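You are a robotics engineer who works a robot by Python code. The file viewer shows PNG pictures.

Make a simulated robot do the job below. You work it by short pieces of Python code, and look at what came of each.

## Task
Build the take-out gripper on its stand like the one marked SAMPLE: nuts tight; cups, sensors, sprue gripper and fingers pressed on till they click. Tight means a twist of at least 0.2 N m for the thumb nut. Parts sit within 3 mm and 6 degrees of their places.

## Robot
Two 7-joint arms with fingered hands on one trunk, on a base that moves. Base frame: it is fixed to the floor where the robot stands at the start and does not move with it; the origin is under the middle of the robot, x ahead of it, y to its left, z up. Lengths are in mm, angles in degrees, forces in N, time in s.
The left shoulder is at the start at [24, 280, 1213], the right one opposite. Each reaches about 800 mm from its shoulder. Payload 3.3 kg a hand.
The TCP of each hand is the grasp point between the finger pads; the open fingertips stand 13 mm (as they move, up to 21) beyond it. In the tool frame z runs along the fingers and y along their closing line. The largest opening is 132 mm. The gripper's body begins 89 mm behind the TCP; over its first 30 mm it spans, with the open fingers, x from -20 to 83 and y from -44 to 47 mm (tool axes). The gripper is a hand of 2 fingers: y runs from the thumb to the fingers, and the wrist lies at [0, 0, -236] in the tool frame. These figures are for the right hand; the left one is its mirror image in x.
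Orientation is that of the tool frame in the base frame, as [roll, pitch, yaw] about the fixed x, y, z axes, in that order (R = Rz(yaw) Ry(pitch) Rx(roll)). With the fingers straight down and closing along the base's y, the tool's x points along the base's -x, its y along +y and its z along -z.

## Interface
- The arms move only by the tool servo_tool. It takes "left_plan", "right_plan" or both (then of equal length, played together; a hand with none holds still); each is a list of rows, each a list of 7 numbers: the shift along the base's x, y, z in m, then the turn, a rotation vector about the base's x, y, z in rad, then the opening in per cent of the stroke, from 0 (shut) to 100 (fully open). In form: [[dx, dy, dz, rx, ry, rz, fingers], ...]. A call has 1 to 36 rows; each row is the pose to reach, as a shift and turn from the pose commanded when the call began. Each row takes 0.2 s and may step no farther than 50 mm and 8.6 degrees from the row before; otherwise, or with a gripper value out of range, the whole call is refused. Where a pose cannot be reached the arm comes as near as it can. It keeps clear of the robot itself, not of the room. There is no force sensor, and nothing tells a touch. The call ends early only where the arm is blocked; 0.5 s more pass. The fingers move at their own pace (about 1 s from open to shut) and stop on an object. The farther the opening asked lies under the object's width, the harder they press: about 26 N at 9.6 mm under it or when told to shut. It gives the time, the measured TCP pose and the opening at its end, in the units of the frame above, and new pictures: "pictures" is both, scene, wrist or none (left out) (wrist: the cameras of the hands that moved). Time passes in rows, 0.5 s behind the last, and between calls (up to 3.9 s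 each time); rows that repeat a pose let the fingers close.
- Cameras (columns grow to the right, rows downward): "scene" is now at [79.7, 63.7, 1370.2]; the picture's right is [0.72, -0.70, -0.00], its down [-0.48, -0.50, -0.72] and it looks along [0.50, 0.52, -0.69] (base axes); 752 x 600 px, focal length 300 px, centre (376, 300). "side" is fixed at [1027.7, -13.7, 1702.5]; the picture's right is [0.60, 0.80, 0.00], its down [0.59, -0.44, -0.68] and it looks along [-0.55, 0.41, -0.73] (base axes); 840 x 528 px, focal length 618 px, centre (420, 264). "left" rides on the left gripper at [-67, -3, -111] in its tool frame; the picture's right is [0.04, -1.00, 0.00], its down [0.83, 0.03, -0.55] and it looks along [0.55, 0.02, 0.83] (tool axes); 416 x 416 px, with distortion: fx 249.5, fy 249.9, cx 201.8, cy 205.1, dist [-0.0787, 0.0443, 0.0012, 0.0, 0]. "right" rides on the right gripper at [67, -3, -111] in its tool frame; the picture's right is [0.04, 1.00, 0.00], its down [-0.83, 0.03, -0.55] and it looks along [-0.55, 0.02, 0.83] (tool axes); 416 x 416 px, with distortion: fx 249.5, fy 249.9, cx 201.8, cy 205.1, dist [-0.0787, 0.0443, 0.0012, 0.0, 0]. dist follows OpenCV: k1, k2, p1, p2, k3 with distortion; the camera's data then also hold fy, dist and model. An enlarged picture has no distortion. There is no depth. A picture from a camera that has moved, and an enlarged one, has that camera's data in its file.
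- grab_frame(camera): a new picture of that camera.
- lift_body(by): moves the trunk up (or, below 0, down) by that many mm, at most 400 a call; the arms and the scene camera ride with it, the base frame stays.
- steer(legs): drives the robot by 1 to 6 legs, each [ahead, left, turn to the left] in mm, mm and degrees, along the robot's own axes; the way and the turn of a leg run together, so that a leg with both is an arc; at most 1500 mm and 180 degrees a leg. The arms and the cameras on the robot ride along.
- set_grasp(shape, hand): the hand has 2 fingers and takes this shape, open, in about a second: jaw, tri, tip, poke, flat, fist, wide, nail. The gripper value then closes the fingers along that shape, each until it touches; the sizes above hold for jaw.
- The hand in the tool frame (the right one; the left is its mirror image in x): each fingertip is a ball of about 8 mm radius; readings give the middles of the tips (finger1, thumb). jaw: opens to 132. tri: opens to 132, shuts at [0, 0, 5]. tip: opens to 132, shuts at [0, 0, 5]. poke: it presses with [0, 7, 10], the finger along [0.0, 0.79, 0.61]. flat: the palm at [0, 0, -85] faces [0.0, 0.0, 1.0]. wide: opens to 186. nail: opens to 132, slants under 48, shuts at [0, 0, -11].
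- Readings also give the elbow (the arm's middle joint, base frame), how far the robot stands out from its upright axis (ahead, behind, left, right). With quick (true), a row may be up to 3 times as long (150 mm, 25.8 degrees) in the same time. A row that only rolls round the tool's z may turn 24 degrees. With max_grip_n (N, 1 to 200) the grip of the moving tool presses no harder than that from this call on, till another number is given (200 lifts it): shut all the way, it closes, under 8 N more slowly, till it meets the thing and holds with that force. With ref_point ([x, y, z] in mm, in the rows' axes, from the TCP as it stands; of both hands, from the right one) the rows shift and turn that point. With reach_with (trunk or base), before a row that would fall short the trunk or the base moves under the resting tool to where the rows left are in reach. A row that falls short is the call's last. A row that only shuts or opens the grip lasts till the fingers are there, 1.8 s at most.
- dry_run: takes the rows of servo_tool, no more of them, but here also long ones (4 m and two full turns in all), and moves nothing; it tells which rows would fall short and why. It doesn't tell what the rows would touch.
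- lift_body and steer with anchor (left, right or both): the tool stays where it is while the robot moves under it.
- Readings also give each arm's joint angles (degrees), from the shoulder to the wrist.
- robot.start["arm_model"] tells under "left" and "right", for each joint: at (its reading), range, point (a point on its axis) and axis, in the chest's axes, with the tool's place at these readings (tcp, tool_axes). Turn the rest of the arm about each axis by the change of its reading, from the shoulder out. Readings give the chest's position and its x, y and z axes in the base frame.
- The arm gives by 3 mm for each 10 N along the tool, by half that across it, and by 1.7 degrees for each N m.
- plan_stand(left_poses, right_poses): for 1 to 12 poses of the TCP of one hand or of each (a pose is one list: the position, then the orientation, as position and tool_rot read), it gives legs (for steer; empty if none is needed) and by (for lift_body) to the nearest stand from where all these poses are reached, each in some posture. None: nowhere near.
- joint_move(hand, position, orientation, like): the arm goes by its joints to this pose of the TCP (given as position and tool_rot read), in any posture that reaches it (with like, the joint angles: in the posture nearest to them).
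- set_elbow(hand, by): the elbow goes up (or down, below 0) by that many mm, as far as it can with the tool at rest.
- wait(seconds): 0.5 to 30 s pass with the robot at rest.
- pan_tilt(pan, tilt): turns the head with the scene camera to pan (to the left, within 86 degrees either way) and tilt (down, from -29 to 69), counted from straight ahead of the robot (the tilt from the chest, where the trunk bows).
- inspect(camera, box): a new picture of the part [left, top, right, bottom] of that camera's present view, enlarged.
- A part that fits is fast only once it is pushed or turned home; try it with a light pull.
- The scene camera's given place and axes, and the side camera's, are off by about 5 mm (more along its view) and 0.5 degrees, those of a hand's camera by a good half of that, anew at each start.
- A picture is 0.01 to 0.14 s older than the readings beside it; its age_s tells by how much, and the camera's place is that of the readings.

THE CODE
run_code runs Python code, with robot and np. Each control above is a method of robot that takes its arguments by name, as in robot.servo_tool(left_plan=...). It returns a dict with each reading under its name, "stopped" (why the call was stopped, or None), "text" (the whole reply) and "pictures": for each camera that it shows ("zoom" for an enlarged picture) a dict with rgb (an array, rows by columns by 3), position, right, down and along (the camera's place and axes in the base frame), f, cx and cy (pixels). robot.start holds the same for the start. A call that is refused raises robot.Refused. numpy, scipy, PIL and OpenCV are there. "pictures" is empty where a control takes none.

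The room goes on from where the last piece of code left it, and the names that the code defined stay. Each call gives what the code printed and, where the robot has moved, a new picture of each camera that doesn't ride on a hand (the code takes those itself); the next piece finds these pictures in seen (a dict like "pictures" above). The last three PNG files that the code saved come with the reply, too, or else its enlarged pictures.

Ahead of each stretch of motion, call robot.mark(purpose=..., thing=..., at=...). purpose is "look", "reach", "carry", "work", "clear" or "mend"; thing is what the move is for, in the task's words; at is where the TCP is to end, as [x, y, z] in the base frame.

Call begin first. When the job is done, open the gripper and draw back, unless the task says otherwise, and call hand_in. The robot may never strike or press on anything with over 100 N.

Request:
begin()

```text
The code runs in /workdir/runs/start0.
time: 0.0
left_position: [345.2, 392.6, 1158.6]
left_tool_rot: [-180.0, 0.0, -180.0]
left_finger_gap: 132.1
left_shape: jaw
left_fingertips: [[0.6, 74.2, 5.3], [0.3, -75.0, 5.2]]
left_joint angles: [-16.6, 146.5, 29.5, 98.3, -78.6, 51.6, -141.7]
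left_elbow: [123.7, 428.9, 1445.5]
right_position: [283.4, 11.0, 1173.0]
right_tool_rot: [-179.8, -0.1, 179.9]
right_finger_gap: 131.9
right_shape: jaw
right_fingertips: [[-0.1, 73.6, 4.5], [-0.2, -73.9, 4.9]]
right_joint angles: [146.1, -12.7, -96.5, 77.1, -83.8, 56.2, 89.9]
right_elbow: [185.2, -187.8, 1439.6]
trunk travel left (down, up): [-494.0, 267.0]
robot x, y, heading: [-1.4, 1.3, -0.1]
stands out: [436.0, 280.0, 507.0, 340.0]
chest position: [8.8, 1.8, 1212.9]
chest axes: [[0.9997, 0.0, -0.0239], [0.0, 1.0, -0.0019], [0.0239, 0.0019, 0.9997]]
head pan, tilt: [46.0, 43.6]
at 0 s; pictures: scene, side
```

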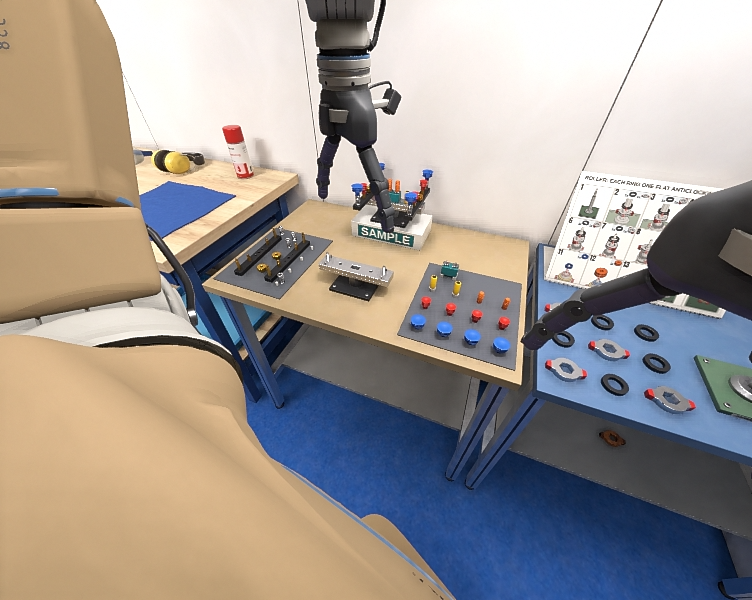

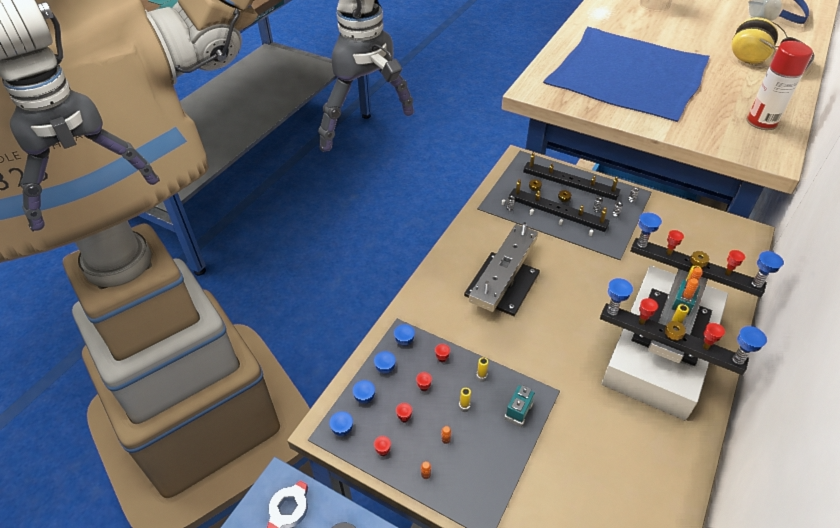

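```python
from PIL import Image
import json
print(robot.start.keys())
print(robot.start['arm_model'])
print({k:{a:b for a,b in v.items() if a!='rgb'} for k,v in robot.start['pictures'].items()})
r=robot.inspect(camera='side',box=[585,200,795,420])
print(r['text'])
r=robot.inspect(camera='side',box=[470,140,660,270])
r=robot.inspect(camera='side',box=[440,210,580,330])
```

```text
dict_keys(['stopped', 'text', 'time', 'left_position', 'left_tool_rot', 'left_finger_gap', 'left_shape', 'left_fingertips', 'left_joint angles', 'left_elbow', 'right_position', 'right_tool_rot', 'right_finger_gap', 'right_shape', 'right_fingertips', 'right_joint angles', 'right_elbow', 'trunk travel left (down, up)', 'robot x, y, heading', 'stands out', 'chest position', 'chest axes', 'head pan, tilt', 'pictures', 'arm_model'])
{'left': {'at': [-16.57, 146.51, 29.45, 98.27, -78.6, 51.58, -141.72], 'range': [[-66.0, 170.0], [-23.0, 147.0], [-147.0, 147.0], [2.0, 144.0], [-84.0, 84.0], [-115.0, 115.0], [-172.0, 172.0]], 'point': [[16.5, 211.9, 1.3], [16.5, 278.0, 1.4], [37.1, 326.0, 71.4], [110.9, 426.6, 235.1], [293.2, 344.3, 237.4], [328.7, 388.0, 194.5], [330.1, 388.2, 139.5]], 'axis': [[0.0, -1.0, -0.0019], [0.9593, 0.0006, -0.2824], [-0.2355, -0.5504, -0.801], [0.336, 0.7273, -0.5985], [-0.3642, -0.4856, -0.7947], [-0.7851, 0.6191, -0.0185], [-0.026, -0.0031, 0.9997]], 'slides': [False, False, False, False, False, False, False], 'tcp': [334.8, 388.7, -41.8], 'tool_axes': [[-0.9997, -0.0004, -0.026], [-0.0005, 1.0, 0.003], [0.026, 0.0031, -0.9997]]}, 'right': {'at': [146.06, -12.74, -96.48, 77.06, -83.76, 56.19, 89.85], 'range': [[-66.0, 170.0], [-23.0, 147.0], [-147.0, 147.0], [2.0, 144.0], [-84.0, 84.0], [-115.0, 115.0], [-172.0, 172.0]], 'point': [[16.5, -216.4, 0.5], [16.5, -282.5, 0.4],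 [63.9, -263.4, 71.2], [173.6, -191.3, 229.7], [207.4, 5.5, 242.7], [267.2, 5.4, 204.8], [268.6, 5.6, 149.8]], 'axis': [[0.0, -1.0, -0.0019], [0.8312, 0.0011, -0.556], [0.5423, 0.219, 0.8112], [-0.8397, 0.1091, 0.5319], [0.5348, -0.0037, 0.845], [0.0023, 1.0, 0.0029], [0.0258, 0.0028, -0.9997]], 'slides': [False, False, False, False, False, False, False], 'tcp': [273.3, 6.1, -31.4], 'tool_axes': [[-0.9997, -0.0002, -0.0258], [-0.0003, 1.0, 0.0028], [0.0258, 0.0028, -0.9997]]}}
{'scene': {'position': array([  79.7,   63.7, 1370.2]), 'right': array([ 0.7188, -0.6952, -0.0008]), 'down': array([-0.4815, -0.497 , -0.7219]), 'along': array([ 0.5015,  0.5193, -0.692 ]), 'f': 299.5, 'cx': 376.0, 'cy': 300.0, 'age_s': 0.117}, 'right': {'position': array([ 217.3,    7.6, 1282.2]), 'right': array([-0.0423,  0.9991, -0.0018]), 'down': array([0.8328, 0.0363, 0.5523]), 'along': array([ 0.5519,  0.0219, -0.8336]), 'f': 249.5, 'cx': 201.8, 'cy': 205.1, 'fy': 249.9, 'dist': array([-0.0787,  0.0443,  0.0012,  0.    ,  0.    ]), 'model': 'radial', 'age_s': 0.12}, 'left': {'position': array([ 413.4,  388.9, 1270. ]), 'right': array([-0.0395, -0.9992,  0.0013]), 'down': array([-0.8318,  0.0336,  0.5541]), 'along': array([-0.5537,  0.0207, -0.8325]), 'f': 249.5, 'cx': 201.8, 'cy': 205.1, 'fy': 249.9, 'dist': array([-0.0787,  0.0443,  0.0012,  0.    ,  0.    ]), 'model': 'radial', 'age_s': 0.118}, 'side': {'position': array([1027.7,  -13.7, 1702.5]), 'right': array([0.5966, 0.8025, 0.    ]), 'down': array([ 0.5879, -0.4371, -0.6807]), 'along': array([-0.5462,  0.4061, -0.7326]), 'f': 618.4, 'cx': 420.0, 'cy': 264.0, 'age_s': 0.127}}
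2.40 times; it has an f, cx and cy of its own
at 0 s; pictures: 002_zoom.png, 003_zoom.png, 004_zoom.png
```

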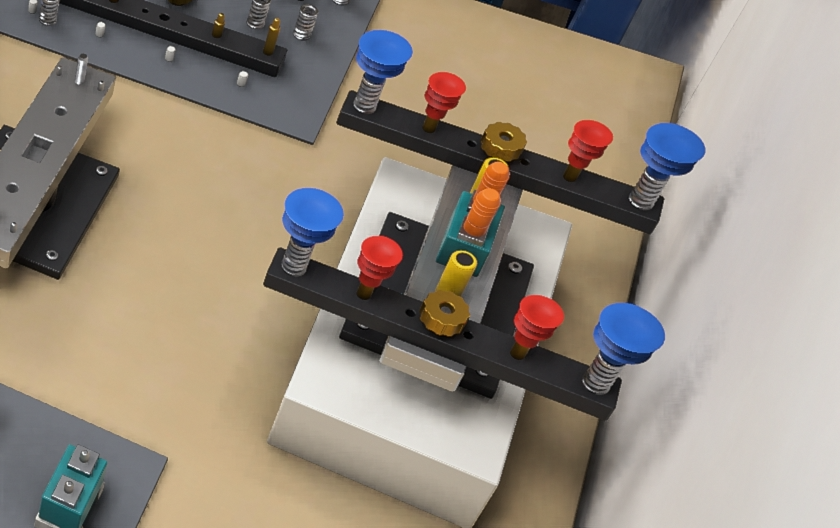

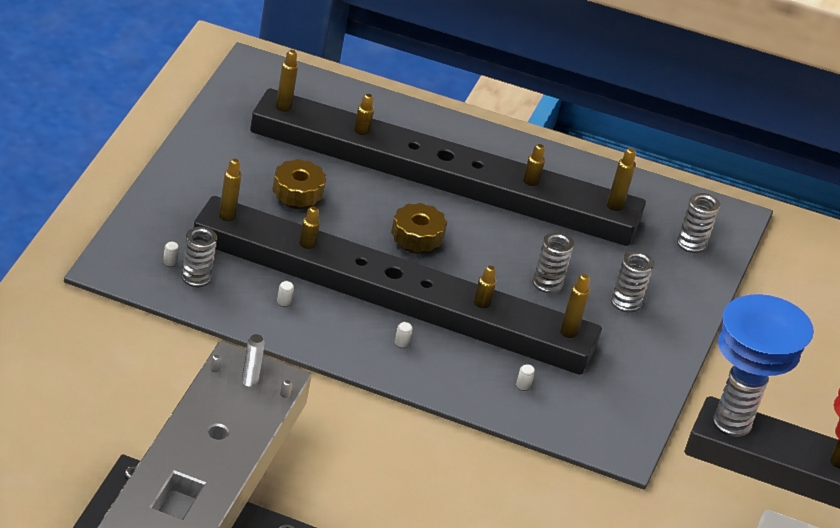

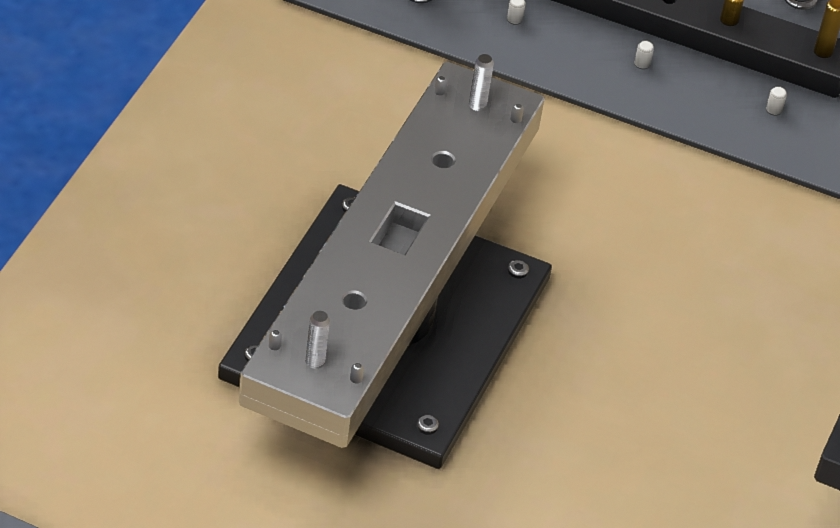

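```python
r=robot.inspect(camera='side',box=[310,310,570,500])
r=robot.inspect(camera='side',box=[430,345,570,435])
r=robot.inspect(camera='scene',box=[335,155,455,255])
```

```text
at 0 s; pictures: 005_zoom.png, 006_zoom.png, 007_zoom.png
```

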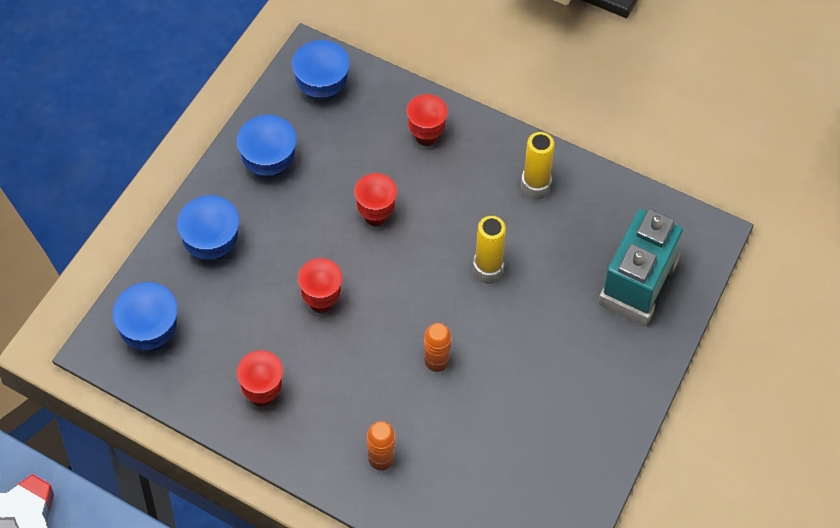

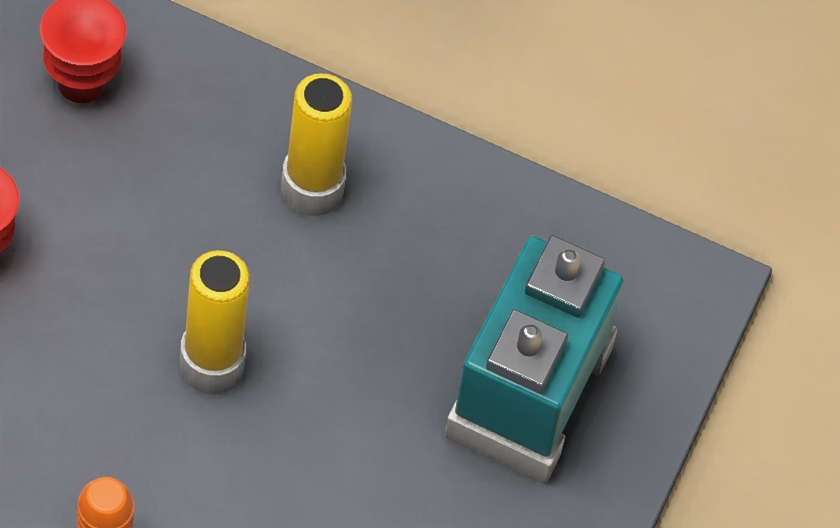

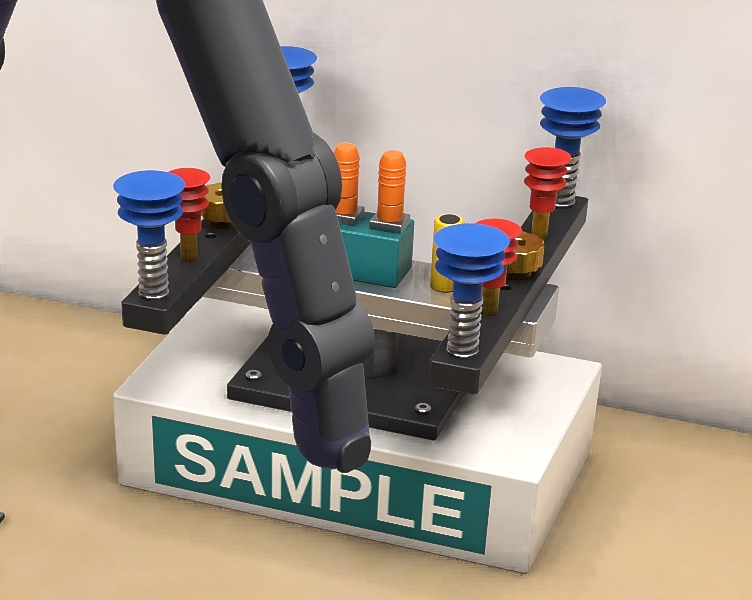

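```python
r=robot.inspect(camera='scene',box=[210,215,340,315])
r=robot.inspect(camera='scene',box=[395,255,525,375])
r=robot.inspect(camera='side',box=[630,245,750,355])
```

```text
at 0 s; pictures: 008_zoom.png, 009_zoom.png, 010_zoom.png
```

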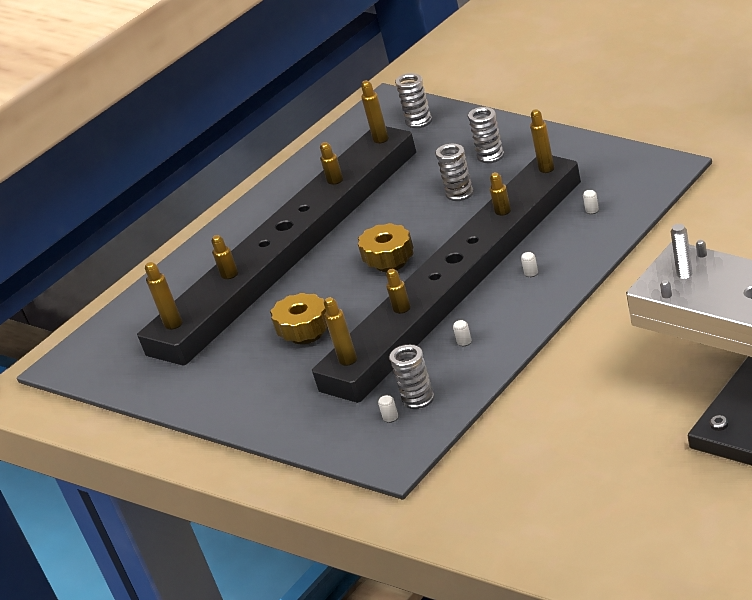

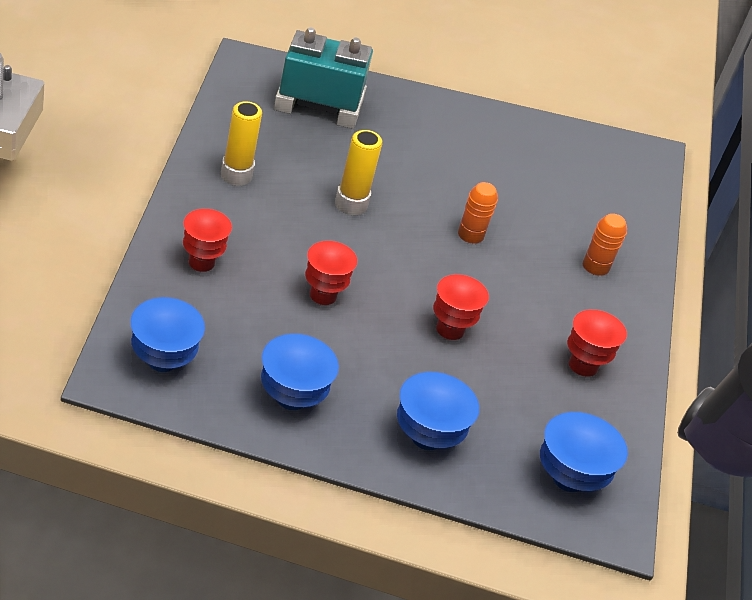

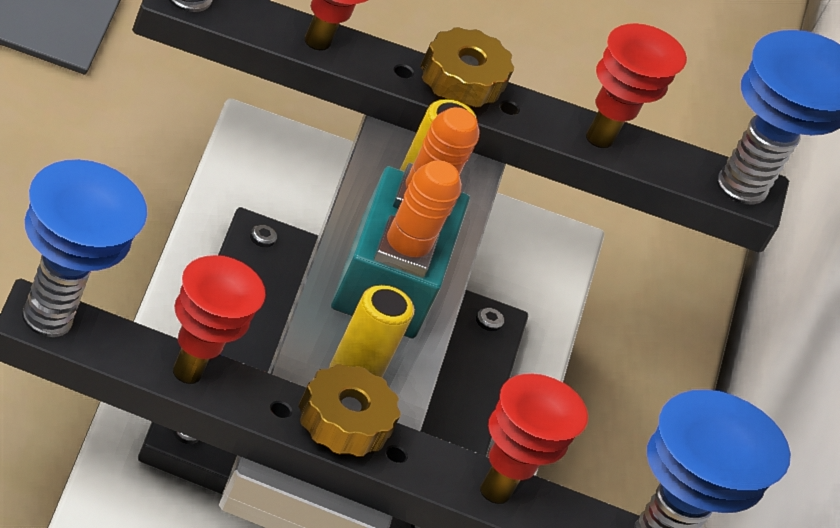

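```python
import cv2, os, pickle
from scipy.spatial.transform import Rotation as Rot
np.set_printoptions(precision=2,suppress=True,linewidth=160)
Z={}
def zoom(cam,box,name):
    r=robot.inspect(camera=cam,box=box)
    p=r['pictures']['zoom']; p['cam']=cam; Z[name]=p
    return p
def ray(p,u,v):
    if 'dist' in p and p.get('dist') is not None:
        K=np.array([[p['f'],0,p['cx']],[0,p.get('fy',p['f']),p['cy']],[0,0,1.]])
        x,y=cv2.undistortPoints(np.array([[[u,v]]],float),K,np.array(p['dist'],float))[0,0]
    else:
        x=(u-p['cx'])/p['f']; y=(v-p['cy'])/p['f']
    d=np.array(p['along'])+x*np.array(p['right'])+y*np.array(p['down'])
    return np.array(p['position'],float),d/np.linalg.norm(d)
def tri(*obs):
    A=np.zeros((3,3));b=np.zeros(3);rs=[]
    for p,u,v in obs:
        o,d=ray(p,u,v);M=np.eye(3)-np.outer(d,d);A+=M;b+=M@o;rs.append((o,M))
    X=np.linalg.solve(A,b)
    return X,[round(float(np.linalg.norm(M@(X-o))),2) for o,M in rs]
def onz(p,u,v,z):
    o,d=ray(p,u,v);return o+d*(z-o[2])/d[2]
def proj(p,X):
    X=np.asarray(X,float)-p['position']
    x=X@p['right'];y=X@p['down'];z=X@p['along']
    x=x/z;y=y/z
    if 'dist' in p and p.get('dist') is not None:
        k1,k2,p1,p2,k3=p['dist'];r2=x*x+y*y;g=1+k1*r2+k2*r2*r2+k3*r2**3
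        x,y=x*g+2*p1*x*y+p2*(r2+2*x*x),y*g+p1*(r2+2*y*y)+2*p2*x*y
    return np.stack([p['f']*x+p['cx'],p.get('fy',p['f'])*y+p['cy']],-1)
p=zoom('scene',[305,235,405,315],'sc_stand')
print({k:v for k,v in p.items() if k!='rgb'})
p=zoom('side',[440,210,580,330],'sd_stand')
print({k:v for k,v in p.items() if k!='rgb'})
p=zoom('side',[485,180,545,225],'sd_spring')
print(os.listdir('.'))
```

```text
{'position': array([  79.7,   63.7, 1370.2]), 'right': array([ 0.72, -0.7 , -0.  ]), 'down': array([-0.48, -0.5 , -0.72]), 'along': array([ 0.5 ,  0.52, -0.69]), 'f': 2246.0, 'cx': 533.5, 'cy': 487.5, 'age_s': 0.117, 'cam': 'scene'}
{'position': array([1027.7,  -13.7, 1702.5]), 'right': array([0.6, 0.8, 0. ]), 'down': array([ 0.59, -0.44, -0.68]), 'along': array([-0.55,  0.41, -0.73]), 'f': 2720.8, 'cx': 24.0, 'cy': 237.6, 'age_s': 0.127, 'cam': 'side'}
['now.json', '.link', '.new', '.mark', '.shown', 'printed.txt', 'pics']
at 0 s; pictures: 011_zoom.png, 012_zoom.png, 013_zoom.png
```

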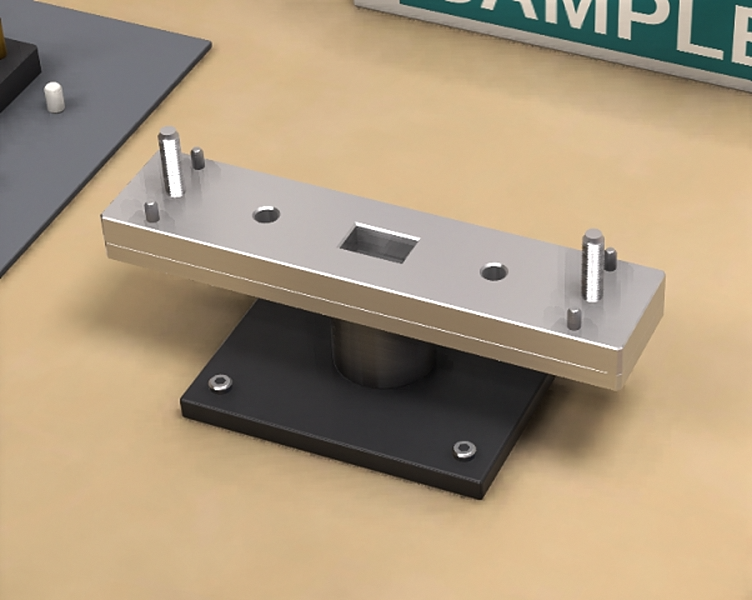

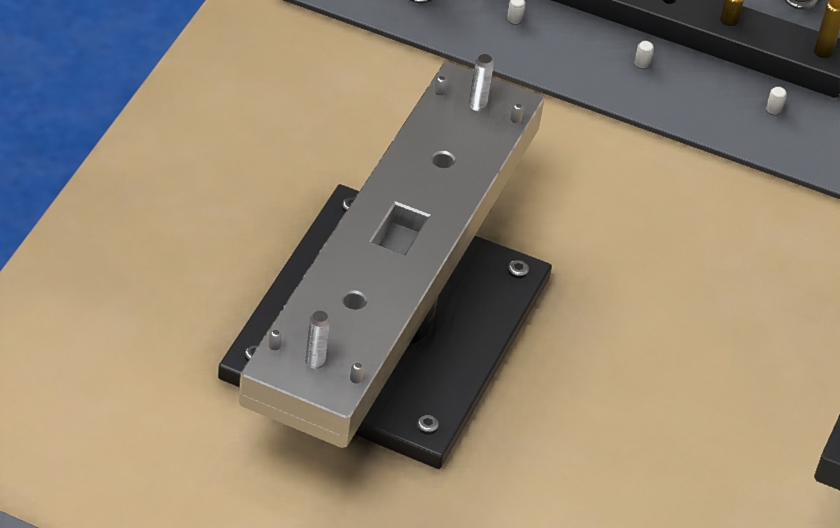

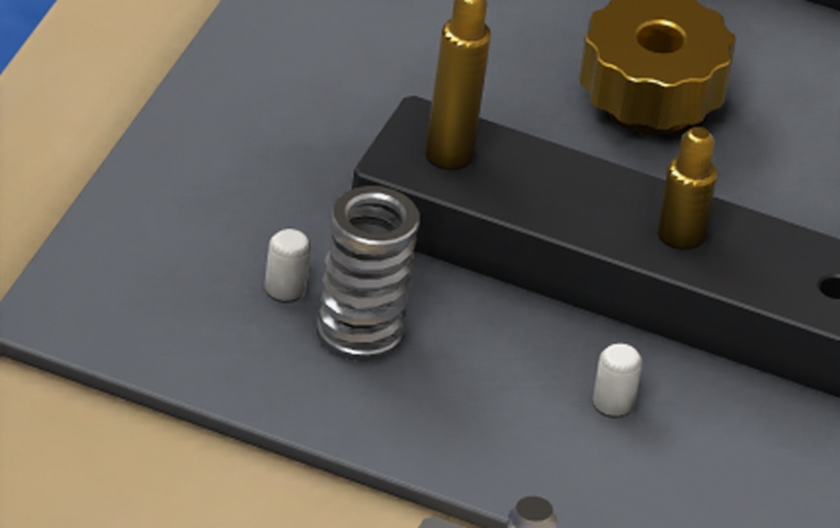

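```python
a=Z['sc_stand'];b=Z['sd_stand']
pairs={'studLtop':((168,131),(485,59)),'studRtop':((593,234),(319,317)),
'holeL':((266,214),(444,159)),'holeR':((494,271),(355,300)),
'pinLf':((152,204),(441,78)),'pinLb':((197,150),(518,106)),'pinRf':((574,311),(275,333)),'pinRb':((611,251),(358,366)),
'cRf':((620,348),(241,377)),'cRb':((665,272),(349,417)),'cLf':((102,216),(445,62)),
'pk1':((357,224),(431,215)),'pk2':((420,238),(406,254)),'pk3':((404,264),(371,242)),'pk4':((340,247),(397,203)),
'boltRf':((464,448),(251,352)),'boltLf':((220,382),(349,203))}
P={}
for k,(u,v) in pairs.items():
    X,e=tri((a,*u),(b,*v));P[k]=X;print(k,X,e)
```

```text
studLtop [460.81 654.11 894.01] [2.36, 2.36]
studRtop [529.28 500.81 893.48] [1.66, 1.66]
holeL [476.48 619.98 866.19] [2.3, 2.3]
holeR [514.22 535.97 865.84] [2.03, 2.03]
pinLf [444.3  646.38 873.87] [2.82, 2.82]
pinLb [477.17 661.48 873.97] [2.59, 2.59]
pinRf [512.73 493.59 872.99] [2.07, 2.07]
pinRb [546.04 508.42 873.33] [2.27, 2.27]
cRf [516.76 473.84 864.7 ] [1.05, 1.05]
cRb [558.91 493.34 865.13] [2.19, 2.19]
cLf [431.94 661.66 866.1 ] [2.32, 2.32]
pk1 [497.5  592.97 865.53] [2.7, 2.7]
pk2 [508.01 569.4  866.09] [2.4, 2.4]
pk3 [493.92 562.5  865.62] [2.46, 2.46]
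pk4 [483.7  586.28 865.72] [2.48, 2.48]
boltRf [478.59 514.57 815.22] [1.48, 1.48]
boltLf [437.62 605.92 815.26] [1.98, 1.98]
at 0 s; pictures: none, as the robot has not moved
```

```python
zoom('side',[585,200,795,420],'sd_sample');zoom('scene',[335,155,455,255],'sc_sample')
zoom('side',[470,140,660,270],'sd_L');zoom('scene',[210,215,340,315],'sc_L')
zoom('side',[310,310,570,500],'sd_R');zoom('scene',[395,255,525,375],'sc_R')
th=np.radians(24.1);U=np.array([np.cos(th),np.sin(th),0]);V=np.array([-np.sin(th),np.cos(th),0])
def tf(X): return np.array([X@U,X@V,X[2]])
pl={'A_long_f':((152,267),(291,53)),'A_short_f':((219,238),(368,96)),'A_short_b':((326,145),(539,147)),'A_long_b':((367,83),(631,151)),
'A_hole':((284,225),(446,155)),'A_hf':((264,243),(414,145)),'A_hb':((304,208),(478,164)),
'B_long_f':((330,300),(235,161)),'B_short_f':((393,271),(313,209)),'B_short_b':((496,175),(490,268)),'B_long_b':((536,112),(584,277)),
'B_hole':((454,258),(394,272)),'B_hf':((434,276),(361,261)),'B_hb':((473,240),(426,283)),
'nut1':((298,308),(300,175)),'nut2':((384,237),(420,219)),
'sp1':((406,354),(200,236)),'sp2':((450,150),(557,242)),'sp3':((482,114),(637,261)),'sp4':((409,80),(704,202)),
'peg1':((387,399),(171,246)),'peg2':((461,324),(286,286)),'peg3':((528,256),(404,327)),'peg4':((590,194),(526,370)),
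'matL_fl':((18,380),(237,43)),'matL_fr':((404,496),(66,280)),'matL_br':((712,158),(645,485))}
pr={'b1':((168,320),(321,62)),'b2':((300,358),(267,138)),'b3':((439,399),(208,220)),'b4':((585,440),(145,308)),
'r1':((207,224),(427,109)),'r2':((332,257),(376,189)),'r3':((462,292),(320,275)),'r4':((599,328),(260,369)),
's1':((247,109),(541,142)),'s2':((367,139),(492,226)),'f1':((485,188),(437,330)),'f2':((613,220),(381,429)),
'g1':((310,31),(657,218)),'g2':((355,41),(638,255)),'matR_fl':((62,399),(301,24)),'matR_fr':((652,577),(54,361)),'matR_bl':((224,39),(752,225))}
ps={'Sb_Lf':((149,184),(384,48)),'Sb_Rf':((472,239),(313,209)),'Sb_Rb':((573,99),(630,327)),'Sr_Rb':((548,157),(539,313)),'Sr_Lf':((189,177),(445,86)),
'Sf1':((347,146),(497,169)),'Sf2':((393,153),(487,195)),'Ss_R':((450,219),(464,259)),}
OBS=[]
for k,(u,v) in pairs.items(): OBS.append((k,'sc_stand',u,'sd_stand',v))
for d,(n1,n2) in [(pl,('sc_L','sd_L')),(pr,('sc_R','sd_R')),(ps,('sc_sample','sd_sample'))]:
    for k,(u,v) in d.items():
        OBS.append((k,n1,u,n2,v))
for k,n1,u,n2,v in OBS:
    X,e=tri((Z[n1],*u),(Z[n2],*v));P[k]=X;print(k,X,tf(X),e[0])
```

```text
studLtop [460.81 654.11 894.01] [687.74 408.93 894.01] 2.36
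studRtop [529.28 500.81 893.48] [687.64 241.04 893.48] 1.66
holeL [476.48 619.98 866.19] [688.11 371.37 866.19] 2.3
holeR [514.22 535.97 865.84] [688.25 279.28 865.84] 2.03
pinLf [444.3  646.38 873.87] [669.5  408.62 873.87] 2.82
pinLb [477.17 661.48 873.97] [705.68 408.98 873.97] 2.59
pinRf [512.73 493.59 872.99] [669.58 241.2  872.99] 2.07
pinRb [546.04 508.42 873.33] [706.05 241.14 873.33] 2.27
cRf [516.76 473.84 864.7 ] [665.2  221.53 864.7 ] 1.05
cRb [558.91 493.34 865.13] [711.64 222.12 865.13] 2.19
cLf [431.94 661.66 866.1 ] [664.47 427.62 866.1 ] 2.32
pk1 [497.5  592.97 865.53] [696.26 338.14 865.53] 2.7
pk2 [508.01 569.4  866.09] [696.23 312.33 866.09] 2.4
pk3 [493.92 562.5  865.62] [680.55 311.79 865.62] 2.46
pk4 [483.7  586.28 865.72] [680.93 337.67 865.72] 2.48
boltRf [478.59 514.57 815.22] [646.99 274.29 815.22] 1.48
boltLf [437.62 605.92 815.26] [646.89 374.41 815.26] 1.98
A_long_f [279.93 855.88 857.77] [605.01 666.97 857.77] 3.04
A_short_f [321.81 875.95 844.86] [651.44 668.19 844.86] 3.21
A_short_b [407.64 918.42 844.56] [747.13 671.92 844.56] 3.21
A_long_b [449.11 939.2  858.5 ] [793.47 673.95 858.5 ] 3.46
A_hole [364.45 898.64 820.89] [699.62 671.5  820.89] 2.86
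A_hf [348.1  890.43 821.13] [681.35 670.68 821.13] 2.94
A_hb [380.65 906.46 820.97] [717.6  672.01 820.97] 3.21
B_long_f [329.85 767.78 858.3 ] [614.61 566.17 858.3 ] 2.56
B_short_f [371.94 785.97 844.85] [660.46 565.59 844.85] 2.69
B_short_b [459.24 825.72 844.62] [756.38 566.23 844.62] 3.09
B_long_b [501.03 845.   858.19] [802.4  566.75 858.19] 3.15
B_hole [415.32 806.98 820.58] [708.63 567.05 820.58] 2.92
B_hf [398.67 799.62 820.69] [690.43 567.13 820.69] 2.58
B_hb [431.63 813.78 820.95] [726.3  566.59 820.95] 2.97
nut1 [331.18 819.89 824.04] [637.1  613.19 824.04] 2.49
nut2 [396.18 845.06 824.31] [706.71 609.63 824.31] 2.79
sp1 [345.32 732.27 836.12] [614.23 527.44 836.12] 2.26
sp2 [460.45 876.93 836.53] [778.39 612.48 836.53] 2.84
sp3 [495.25 898.71 836.13] [819.06 618.15 836.13] 3.25
sp4 [485.19 962.89 836.09] [836.07 680.84 836.09] 3.53
peg1 [328.54 729.32 818.93] [597.71 531.6  818.93] 2.29
peg2 [387.63 756.5  818.45] [662.74 532.28 818.45] 2.49
peg3 [446.51 783.3  818.26] [727.44 532.7  818.26] 2.66
peg4 [505.77 809.71 818.12] [792.31 532.62 818.12] 2.85
matL_fl [207.15 891.74 805.03] [553.22 729.43 805.03] 3.01
matL_fr [303.82 678.69 804.08] [554.47 495.47 804.08] 2.36
matL_br [589.37 806.73 806.35] [867.41 495.75 806.35] 3.08
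b1 [495.23 347.36 835.23] [593.9  114.87 835.23] 1.25
b2 [521.59 288.35 834.89] [593.87  50.23 834.89] 1.28
b3 [547.66 228.89 834.38] [593.39 -14.69 834.38] 1.32
b4 [574.06 169.86 834.59] [593.38 -79.35 834.59] 1.25
r1 [562.46 378.23 834.35] [667.88 115.59 834.35] 1.94
r2 [589.21 319.04 834.11] [668.12  50.64 834.11] 2.02
r3 [615.38 259.77 833.8 ] [667.81 -14.15 833.8 ] 1.9
r4 [642.21 200.46 833.49] [668.09 -79.25 833.49] 1.76
s1 [631.3  408.97 853.66] [743.26 115.55 853.66] 1.76
s2 [657.61 349.65 853.25] [743.06  50.65 853.25] 2.06
f1 [683.93 290.26 839.58] [742.84 -14.31 839.58] 1.45
f2 [710.73 231.53 838.67] [743.31 -78.86 838.67] 1.42
g1 [710.78 426.37 856.28] [822.92  98.97 856.28] 2.23
g2 [721.52 402.37 855.93] [822.93  72.68 855.93] 1.66
matR_fl [442.82 367.3  803.29] [554.2  154.47 803.29] 2.09
matR_fr [555.13 117.5  803.15] [ 554.72 -119.42  803.15] 1.63
matR_bl [728.87 495.55 804.4 ] [867.69 154.74 804.4 ] 2.45
Sb_Lf [652.66 739.47 999.  ] [897.72 408.51 999.  ] 2.31
Sb_Rf [721.53 586.76 998.55] [898.23 240.99 998.55] 2.37
Sb_Rb [892.79 664.05 998.56] [1086.12  241.61  998.56] 2.93
Sr_Rb [851.1  644.72 983.76] [1040.17  240.99  983.76] 2.24
Sr_Lf [695.17 757.31 984.99] [943.81 407.44 984.99] 2.54
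Sf1 [767.29 712.77 993.5 ] [991.45 337.33 993.5 ] 2.23
Sf2 [777.29 689.01 993.7 ] [990.88 311.56 993.7 ] 2.02
Ss_R [792.03 660.45 963.69] [992.67 279.48 963.69] 2.98
at 0 s; pictures: 017_zoom.png, 018_zoom.png, 019_zoom.png
```

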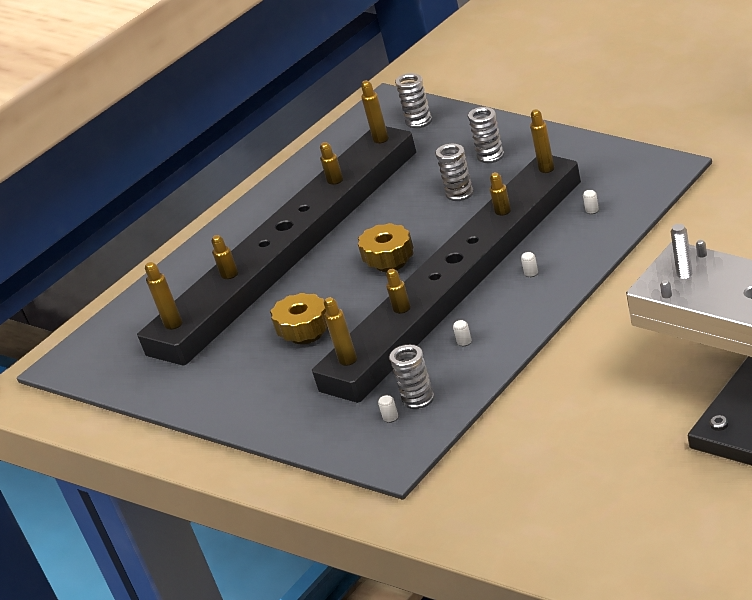

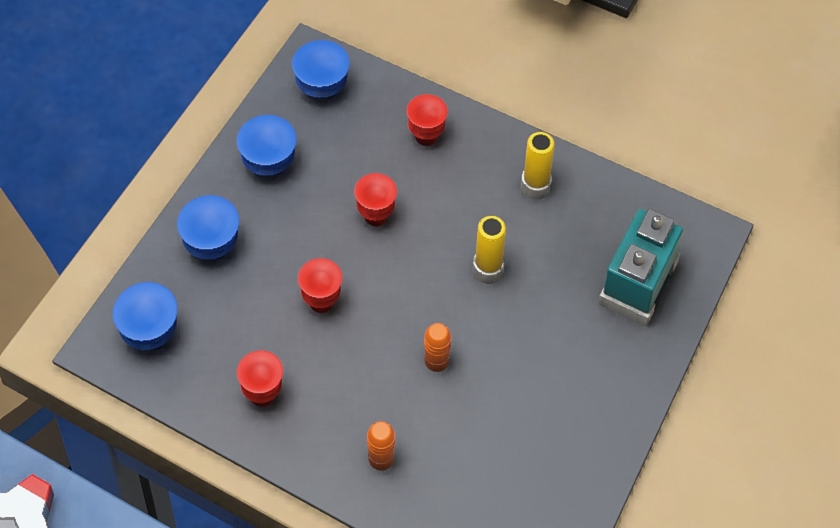

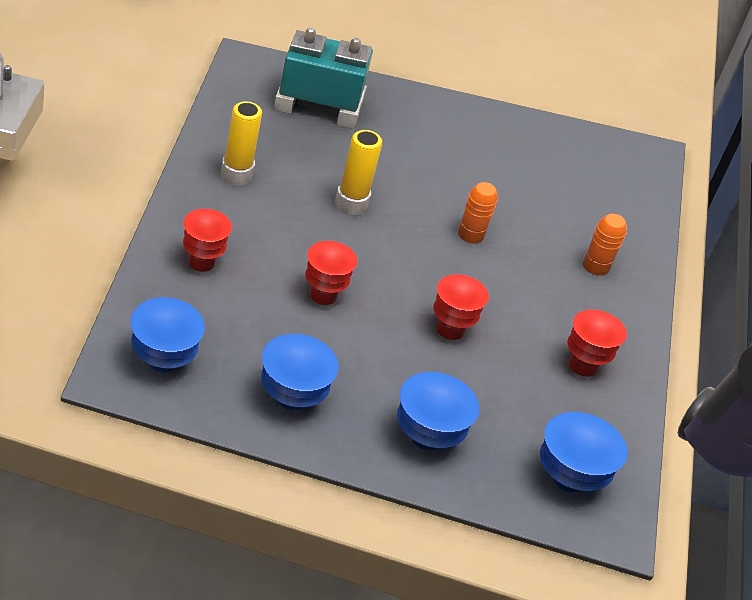

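```python
zoom('side',[290,0,450,160],'sd_lh')
zoom('side',[0,90,180,240],'sd_rh')
a=robot.grab_frame(camera='left')['pictures']['left'];b=robot.grab_frame(camera='right')['pictures']['right']
im=np.hstack([a['rgb'],b['rgb']]);Image.fromarray(im).save('h.png')
Image.fromarray(Z['sd_lh']['rgb']).save('h1.png');Image.fromarray(Z['sd_rh']['rgb']).save('h2.png')
print(open('now.json').read()[:1500])
```

```text
{"scene": "pics/001_scene", "side": "pics/001_side"}
at 0 s; pictures: h.png, h1.png, h2.png
```

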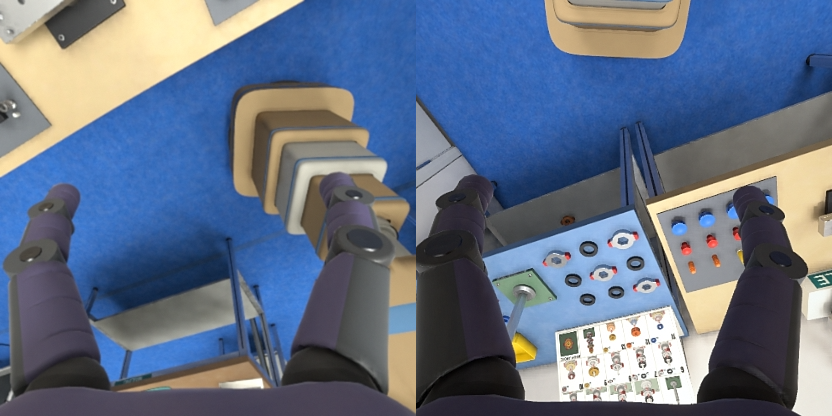

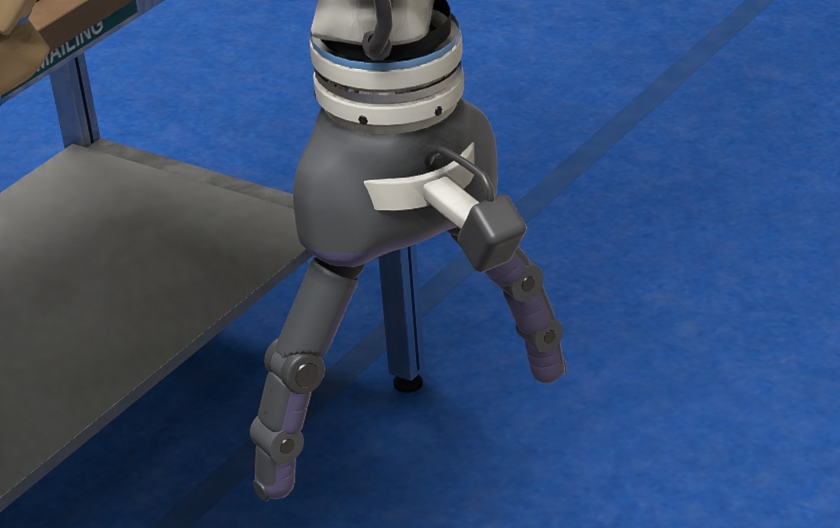

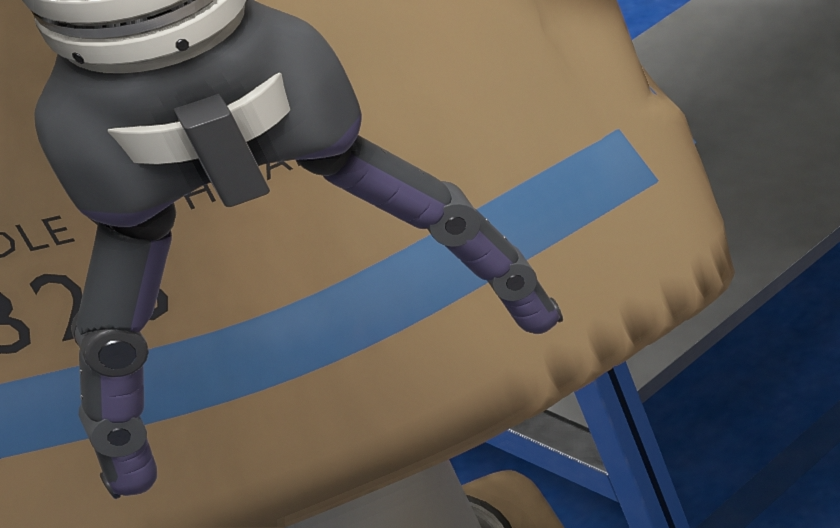

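```python
S=robot.start['pictures']
zoom('left',[200,60,400,260],'l_base');zoom('right',[100,0,300,200],'r_base');zoom('side',[60,230,360,528],'sd_base')
for uv in [(289,441),(510,146),(774,226)]:
    print('table corner',tf(onz(S['side'],*uv,803)))
for uv in [(203,286),(521,385),(529,240),(308,200)]:
    print('table corner sc',tf(onz(S['scene'],*uv,803)))
```

```text
table corner [ 529.99 -134.16  803.  ]
table corner [523.36 742.14 803.  ]
table corner [1120.76  756.59  803.  ]
table corner sc [516.82 730.41 803.  ]
table corner sc [ 520.86 -134.35  803.  ]
table corner sc [1122.52 -133.2   803.  ]
table corner sc [1105.14  737.54  803.  ]
at 0 s; pictures: 024_zoom.png, 025_zoom.png, 026_zoom.png
```

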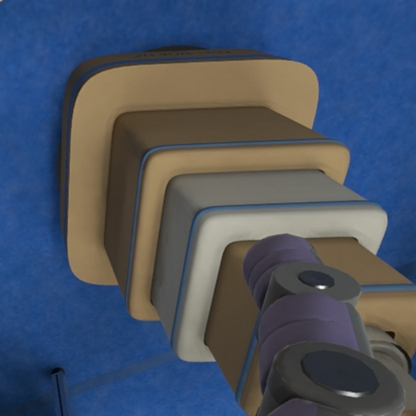

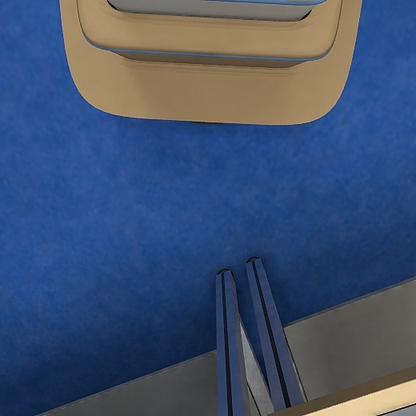

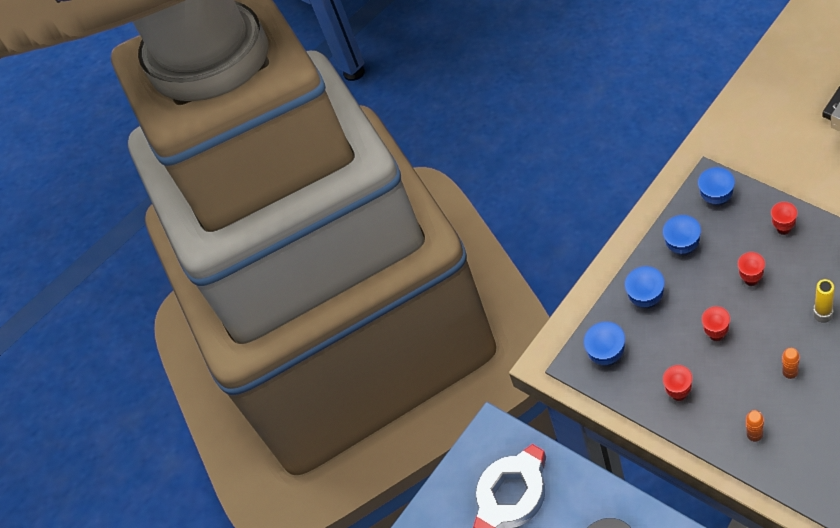

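```python
for z in [150,200,250,300]:
    print(z,onz(Z['r_base'],208,122,z),onz(Z['l_base'],190,59,z),onz(Z['l_base'],68,190,z),onz(Z['sd_base'],380,478,z),onz(Z['sd_base'],500,240,z))
print('legs',tf(onz(Z['r_base'],225,272,0)),tf(onz(Z['r_base'],253,260,0)),tf(onz(S['scene'],280,405,0)),tf(onz(S['scene'],450,478,0)))
for z in [150,200,250,300]:
    print('shelf',z,tf(onz(Z['r_base'],350,300,z)),tf(onz(S['scene'],370,399,z)))
# arm model
AM=robot.start['arm_model']
def fk(side,q,full=False):
    m=AM[side];R=np.eye(3);t=np.zeros(3);ax=[];pt=[]
    for i in range(7):
        a=np.array(m['axis'][i]);a/=np.linalg.norm(a);p=np.array(m['point'][i])
        ax.append(R@a);pt.append(R@p+t)
        Ri=Rot.from_rotvec(a*np.radians(q[i]-m['at'][i])).as_matrix()
        t=R@(p-Ri@p)+t;R=R@Ri
    T=R@np.array(m['tcp'])+t;RT=R@np.array(m['tool_axes']).T
    return (T,RT,np.array(ax),np.array(pt)) if full else (T,RT)
C=np.array(robot.start['chest axes']).T;c0=np.array(robot.start['chest position'])
for s in ['left','right']:
    T,R=fk(s,robot.start[s+'_joint angles']);print(C@T+c0,robot.start[s+'_position'])
    print(fk(s,[0]*7,True))
```

```text
150 [260.93   0.43 150.  ] [246.29  14.9  150.  ] [-22.46 253.64 150.  ] [213.52 -56.5  150.  ] [-43.75 272.22 150.  ]
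200 [259.01   0.75 200.  ] [253.75  31.59 200.  ] [ -3.   259.68 200.  ] [239.74 -55.12 200.  ] [ -9.24 263.02 200.  ]
250 [257.08   1.07 250.  ] [261.21  48.29 250.  ] [ 16.46 265.72 250.  ] [265.96 -53.74 250.  ] [ 25.26 253.81 250.  ]
300 [255.15   1.38 300.  ] [268.67  64.99 300.  ] [ 35.92 271.75 300.  ] [292.19 -52.36 300.  ] [ 59.77 244.6  300.  ]
legs [ 563.48 -191.26    0.  ] [ 561.36 -114.87    0.  ] [570.47 716.81   0.  ] [ 563.11 -112.29   -0.  ]
shelf 150 [689.2  69.  150. ] [688.8  291.61 150.  ]
shelf 200 [667.66  62.34 200.  ] [664.63 280.71 200.  ]
shelf 250 [646.12  55.69 250.  ] [640.45 269.81 250.  ]
shelf 300 [624.58  49.03 300.  ] [616.27 258.91 300.  ]
[ 342.4   390.11 1162.23] [345.2, 392.6, 1158.6]
(array([  18.78,  279.45, -795.  ]), array([[ 0.,  1.,  0.],
       [ 1., -0.,  0.],
       [ 0.,  0., -1.]]), array([[ 0., -1., -0.],
       [ 1.,  0.,  0.],
       [-0., -0.,  1.],
       [ 0., -1., -0.],
       [ 1.,  0.,  0.],
       [ 0., -1., -0.],
       [-0., -0.,  1.]]), array([[  16.5 ,  211.9 ,    1.3 ],
       [  16.51,  278.  ,    1.4 ],
       [  16.78,  278.24,  -85.94],
       [  45.67,  278.62, -289.73],
       [  18.  ,  278.95, -487.83],
       [  18.15,  279.09, -558.62],
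       [  18.31,  279.14, -613.64]]))
[ 281.36    7.42 1175.15] [283.4, 11.0, 1173.0]
(array([  18.76, -281.06, -795.97]), array([[-0.,  1.,  0.],
       [ 1.,  0.,  0.],
       [ 0.,  0., -1.]]), array([[ 0., -1., -0.],
       [-1.,  0., -0.],
       [ 0.,  0., -1.],
       [ 0., -1., -0.],
       [-1., -0., -0.],
       [ 0., -1., -0.],
       [ 0.,  0., -1.]]), array([[  16.5 , -216.4 ,    0.5 ],
       [  16.51, -282.5 ,    0.35],
       [  16.7 , -282.36,  -86.96],
       [  45.6 , -282.02, -290.73],
       [  17.83, -281.65, -488.89],
       [  18.07, -281.45, -559.69],
       [  18.25, -281.39, -614.71]]))
at 0 s; pictures: none, as the robot has not moved
```

```python
zoom('scene',[230,310,530,510],'sc_shelf');zoom('right',[190,60,416,240],'r_shelf');zoom('side',[60,0,380,300],'sd_other')
```

```text
at 0 s; pictures: 027_zoom.png, 028_zoom.png, 029_zoom.png
```

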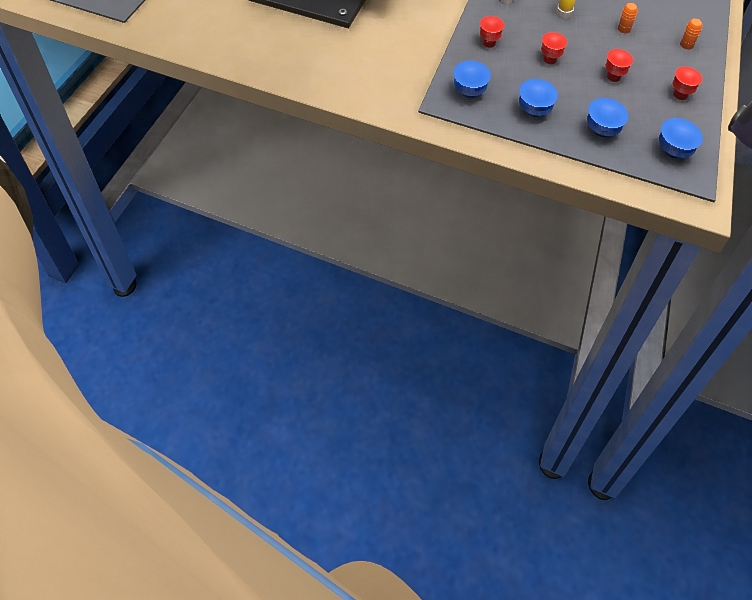

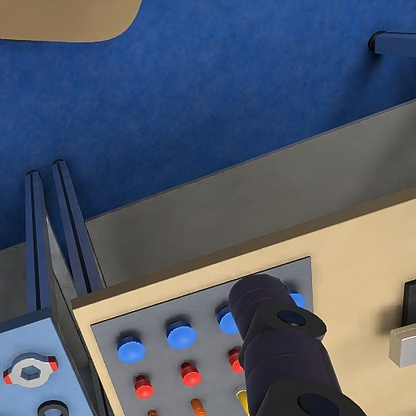

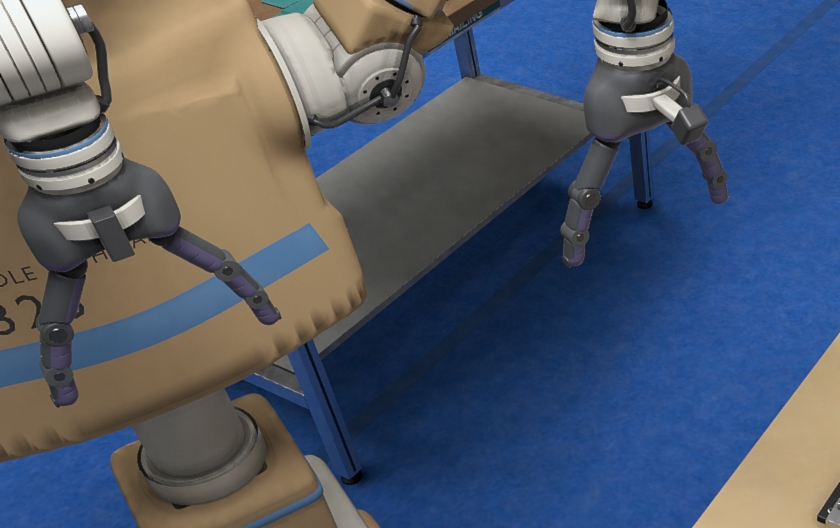

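```python
from scipy.optimize import least_squares
def Rdown(yaw):  # tool z down; tool y points along heading 'yaw' (deg, base frame)
    a=np.radians(yaw);y=np.array([np.cos(a),np.sin(a),0]);z=np.array([0,0,-1.]);return np.column_stack([np.cross(y,z),y,z])
def ik(side,T,R,q0,w=0.02):
    rg=np.array(AM[side]['range']);mid=rg.mean(1);half=(rg[:,1]-rg[:,0])/2
    def f(q):
        t,r=fk(side,q)
        return np.r_[(t-T),200*Rot.from_matrix(r@R.T).as_rotvec(),w*50*((q-mid)/half)**3]
    s=least_squares(f,np.clip(q0,rg[:,0]+1,rg[:,1]-1),bounds=(rg[:,0],rg[:,1]),max_nfev=60)
    return s.x,np.linalg.norm(f(s.x)[:6])
def test(side,base,h,targets):
    ub,vb,hd=base;a=np.radians(hd);Rb=Rot.from_euler('z',a).as_matrix()
    for n,(u,v,z,yaw) in targets.items():
        T=Rb.T@np.array([u-ub,v-vb,0])+np.array([-8,0,z-h]);R=Rb.T@Rdown(yaw)
        q,e=ik(side,T,R,np.array([30,30,0,60,0,-70,0.]))
        print(' ',n,np.round(q),round(e,1),np.round(fk(side,q,True)[3][3]))
TL={'barA':(700,671,822,90),'barB':(709,567,822,90),'studL':(688,409,890,90),'studR':(688,241,890,90),'sp4':(836,681,830,90),'sp1':(614,527,830,0),'stemRb':(782,241,940,90),'stemLf':(594,409,940,90),'stemRf':(594,241,940,90)}
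for base,h in [((340,230,0),1213),((340,230,0),1300),((300,250,-20),1300)]:
    print(base,h);test('left',base,h,TL)
```

```text
(340, 230, 0) 1213
  barA [  16.    7.   25.  101.    0. -115.   64.] 16.3 [ 119.  328. -268.]
  barB [  11.    2.   10.  108.    0. -115.   80.] 22.0 [ 102.  293. -278.]
  studL [   6.   -2.  -17.  123.    0. -115.  107.] 65.8 [  75.  260. -285.]
  studR [  23.  -18.  -36.   94.    0. -115.  130.] 44.4 [ 144.  173. -240.]
  sp4 [ 54.  13.   3.  39.  53. -97.  25.] 0.0 [ 263.  345. -141.]
  sp1 [ -11.   -1.    4.  133.    0. -115.   -4.] 33.5 [  -8.  277. -290.]
  stemRb [  49.  -23.  -30.   65.   19. -115.  109.] 26.8 [ 232.  152. -152.]
  stemLf [  56.   33. -111.  144.   84. -115.  121.] 94.4 [ 227.  413. -150.]
  stemRf [   6.   -7.  -49.  127.    0. -115.  139.] 93.0 [  65.  222. -282.]
(340, 230, 0) 1300
  barA [  13.    9.   17.   86.   21. -103.   51.] 0.0 [ 110.  333. -270.]
  barB [  11.    6.   -1.   92.   25. -105.   65.] 0.0 [ 100.  309. -277.]
  studL [   9.   -3.  -17.  107.    0. -115.  107.] 11.7 [  92.  255. -280.]
  studR [  27.  -14.  -49.   82.   32. -112.  109.] 0.0 [ 158.  188. -238.]
  sp4 [ 48.  16.  13.  31.  -4. -81.  74.] 0.0 [ 242.  364. -164.]
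  sp1 [  -7.   10.  -11.  116.   28. -109.  -15.] 0.0 [   9.  325. -287.]
  stemRb [  43.  -23.  -32.   59.   26. -108.  103.] 0.0 [ 215.  152. -173.]
  stemLf [ -10.    7.  -26.  138.    4. -115.  113.] 46.7 [  -7.  303. -289.]
  stemRf [   7.   -9.  -49.  113.    0. -115.  139.] 41.2 [  71.  214. -279.]
(300, 250, -20) 1300
  barA [   1.    8.   43.   98.   19. -106.   49.] 0.0 [  45.  338. -283.]
  barB [  -2.    7.   20.  105.   26. -107.   65.] 0.0 [  33.  324. -287.]
  studL [  -2.   -0.    1.  120.    0. -115.  109.] 17.6 [  38.  279. -290.]
  studR [  17.   -8.  -23.   97.    0. -115.  134.] 2.5 [ 126.  229. -265.]
  sp4 [ 33.  22.  30.  52.  47. -91.  26.] 0.0 [ 181.  401. -208.]
  sp1 [ -21.   10.    4.  125.   38. -108.  -17.] 0.0 [ -61.  331. -276.]
  stemRb [  35.   -9.  -13.   80.    0. -115.  126.] 4.9 [ 203.  226. -218.]
  stemLf [  39.   46. -101.  144.   84. -115.  126.] 35.4 [ 154.  468. -173.]
  stemRf [   2.   -2.  -36.  123.    0. -115.  146.] 46.1 [  50.  254. -288.]
at 0 s; pictures: none, as the robot has not moved
```

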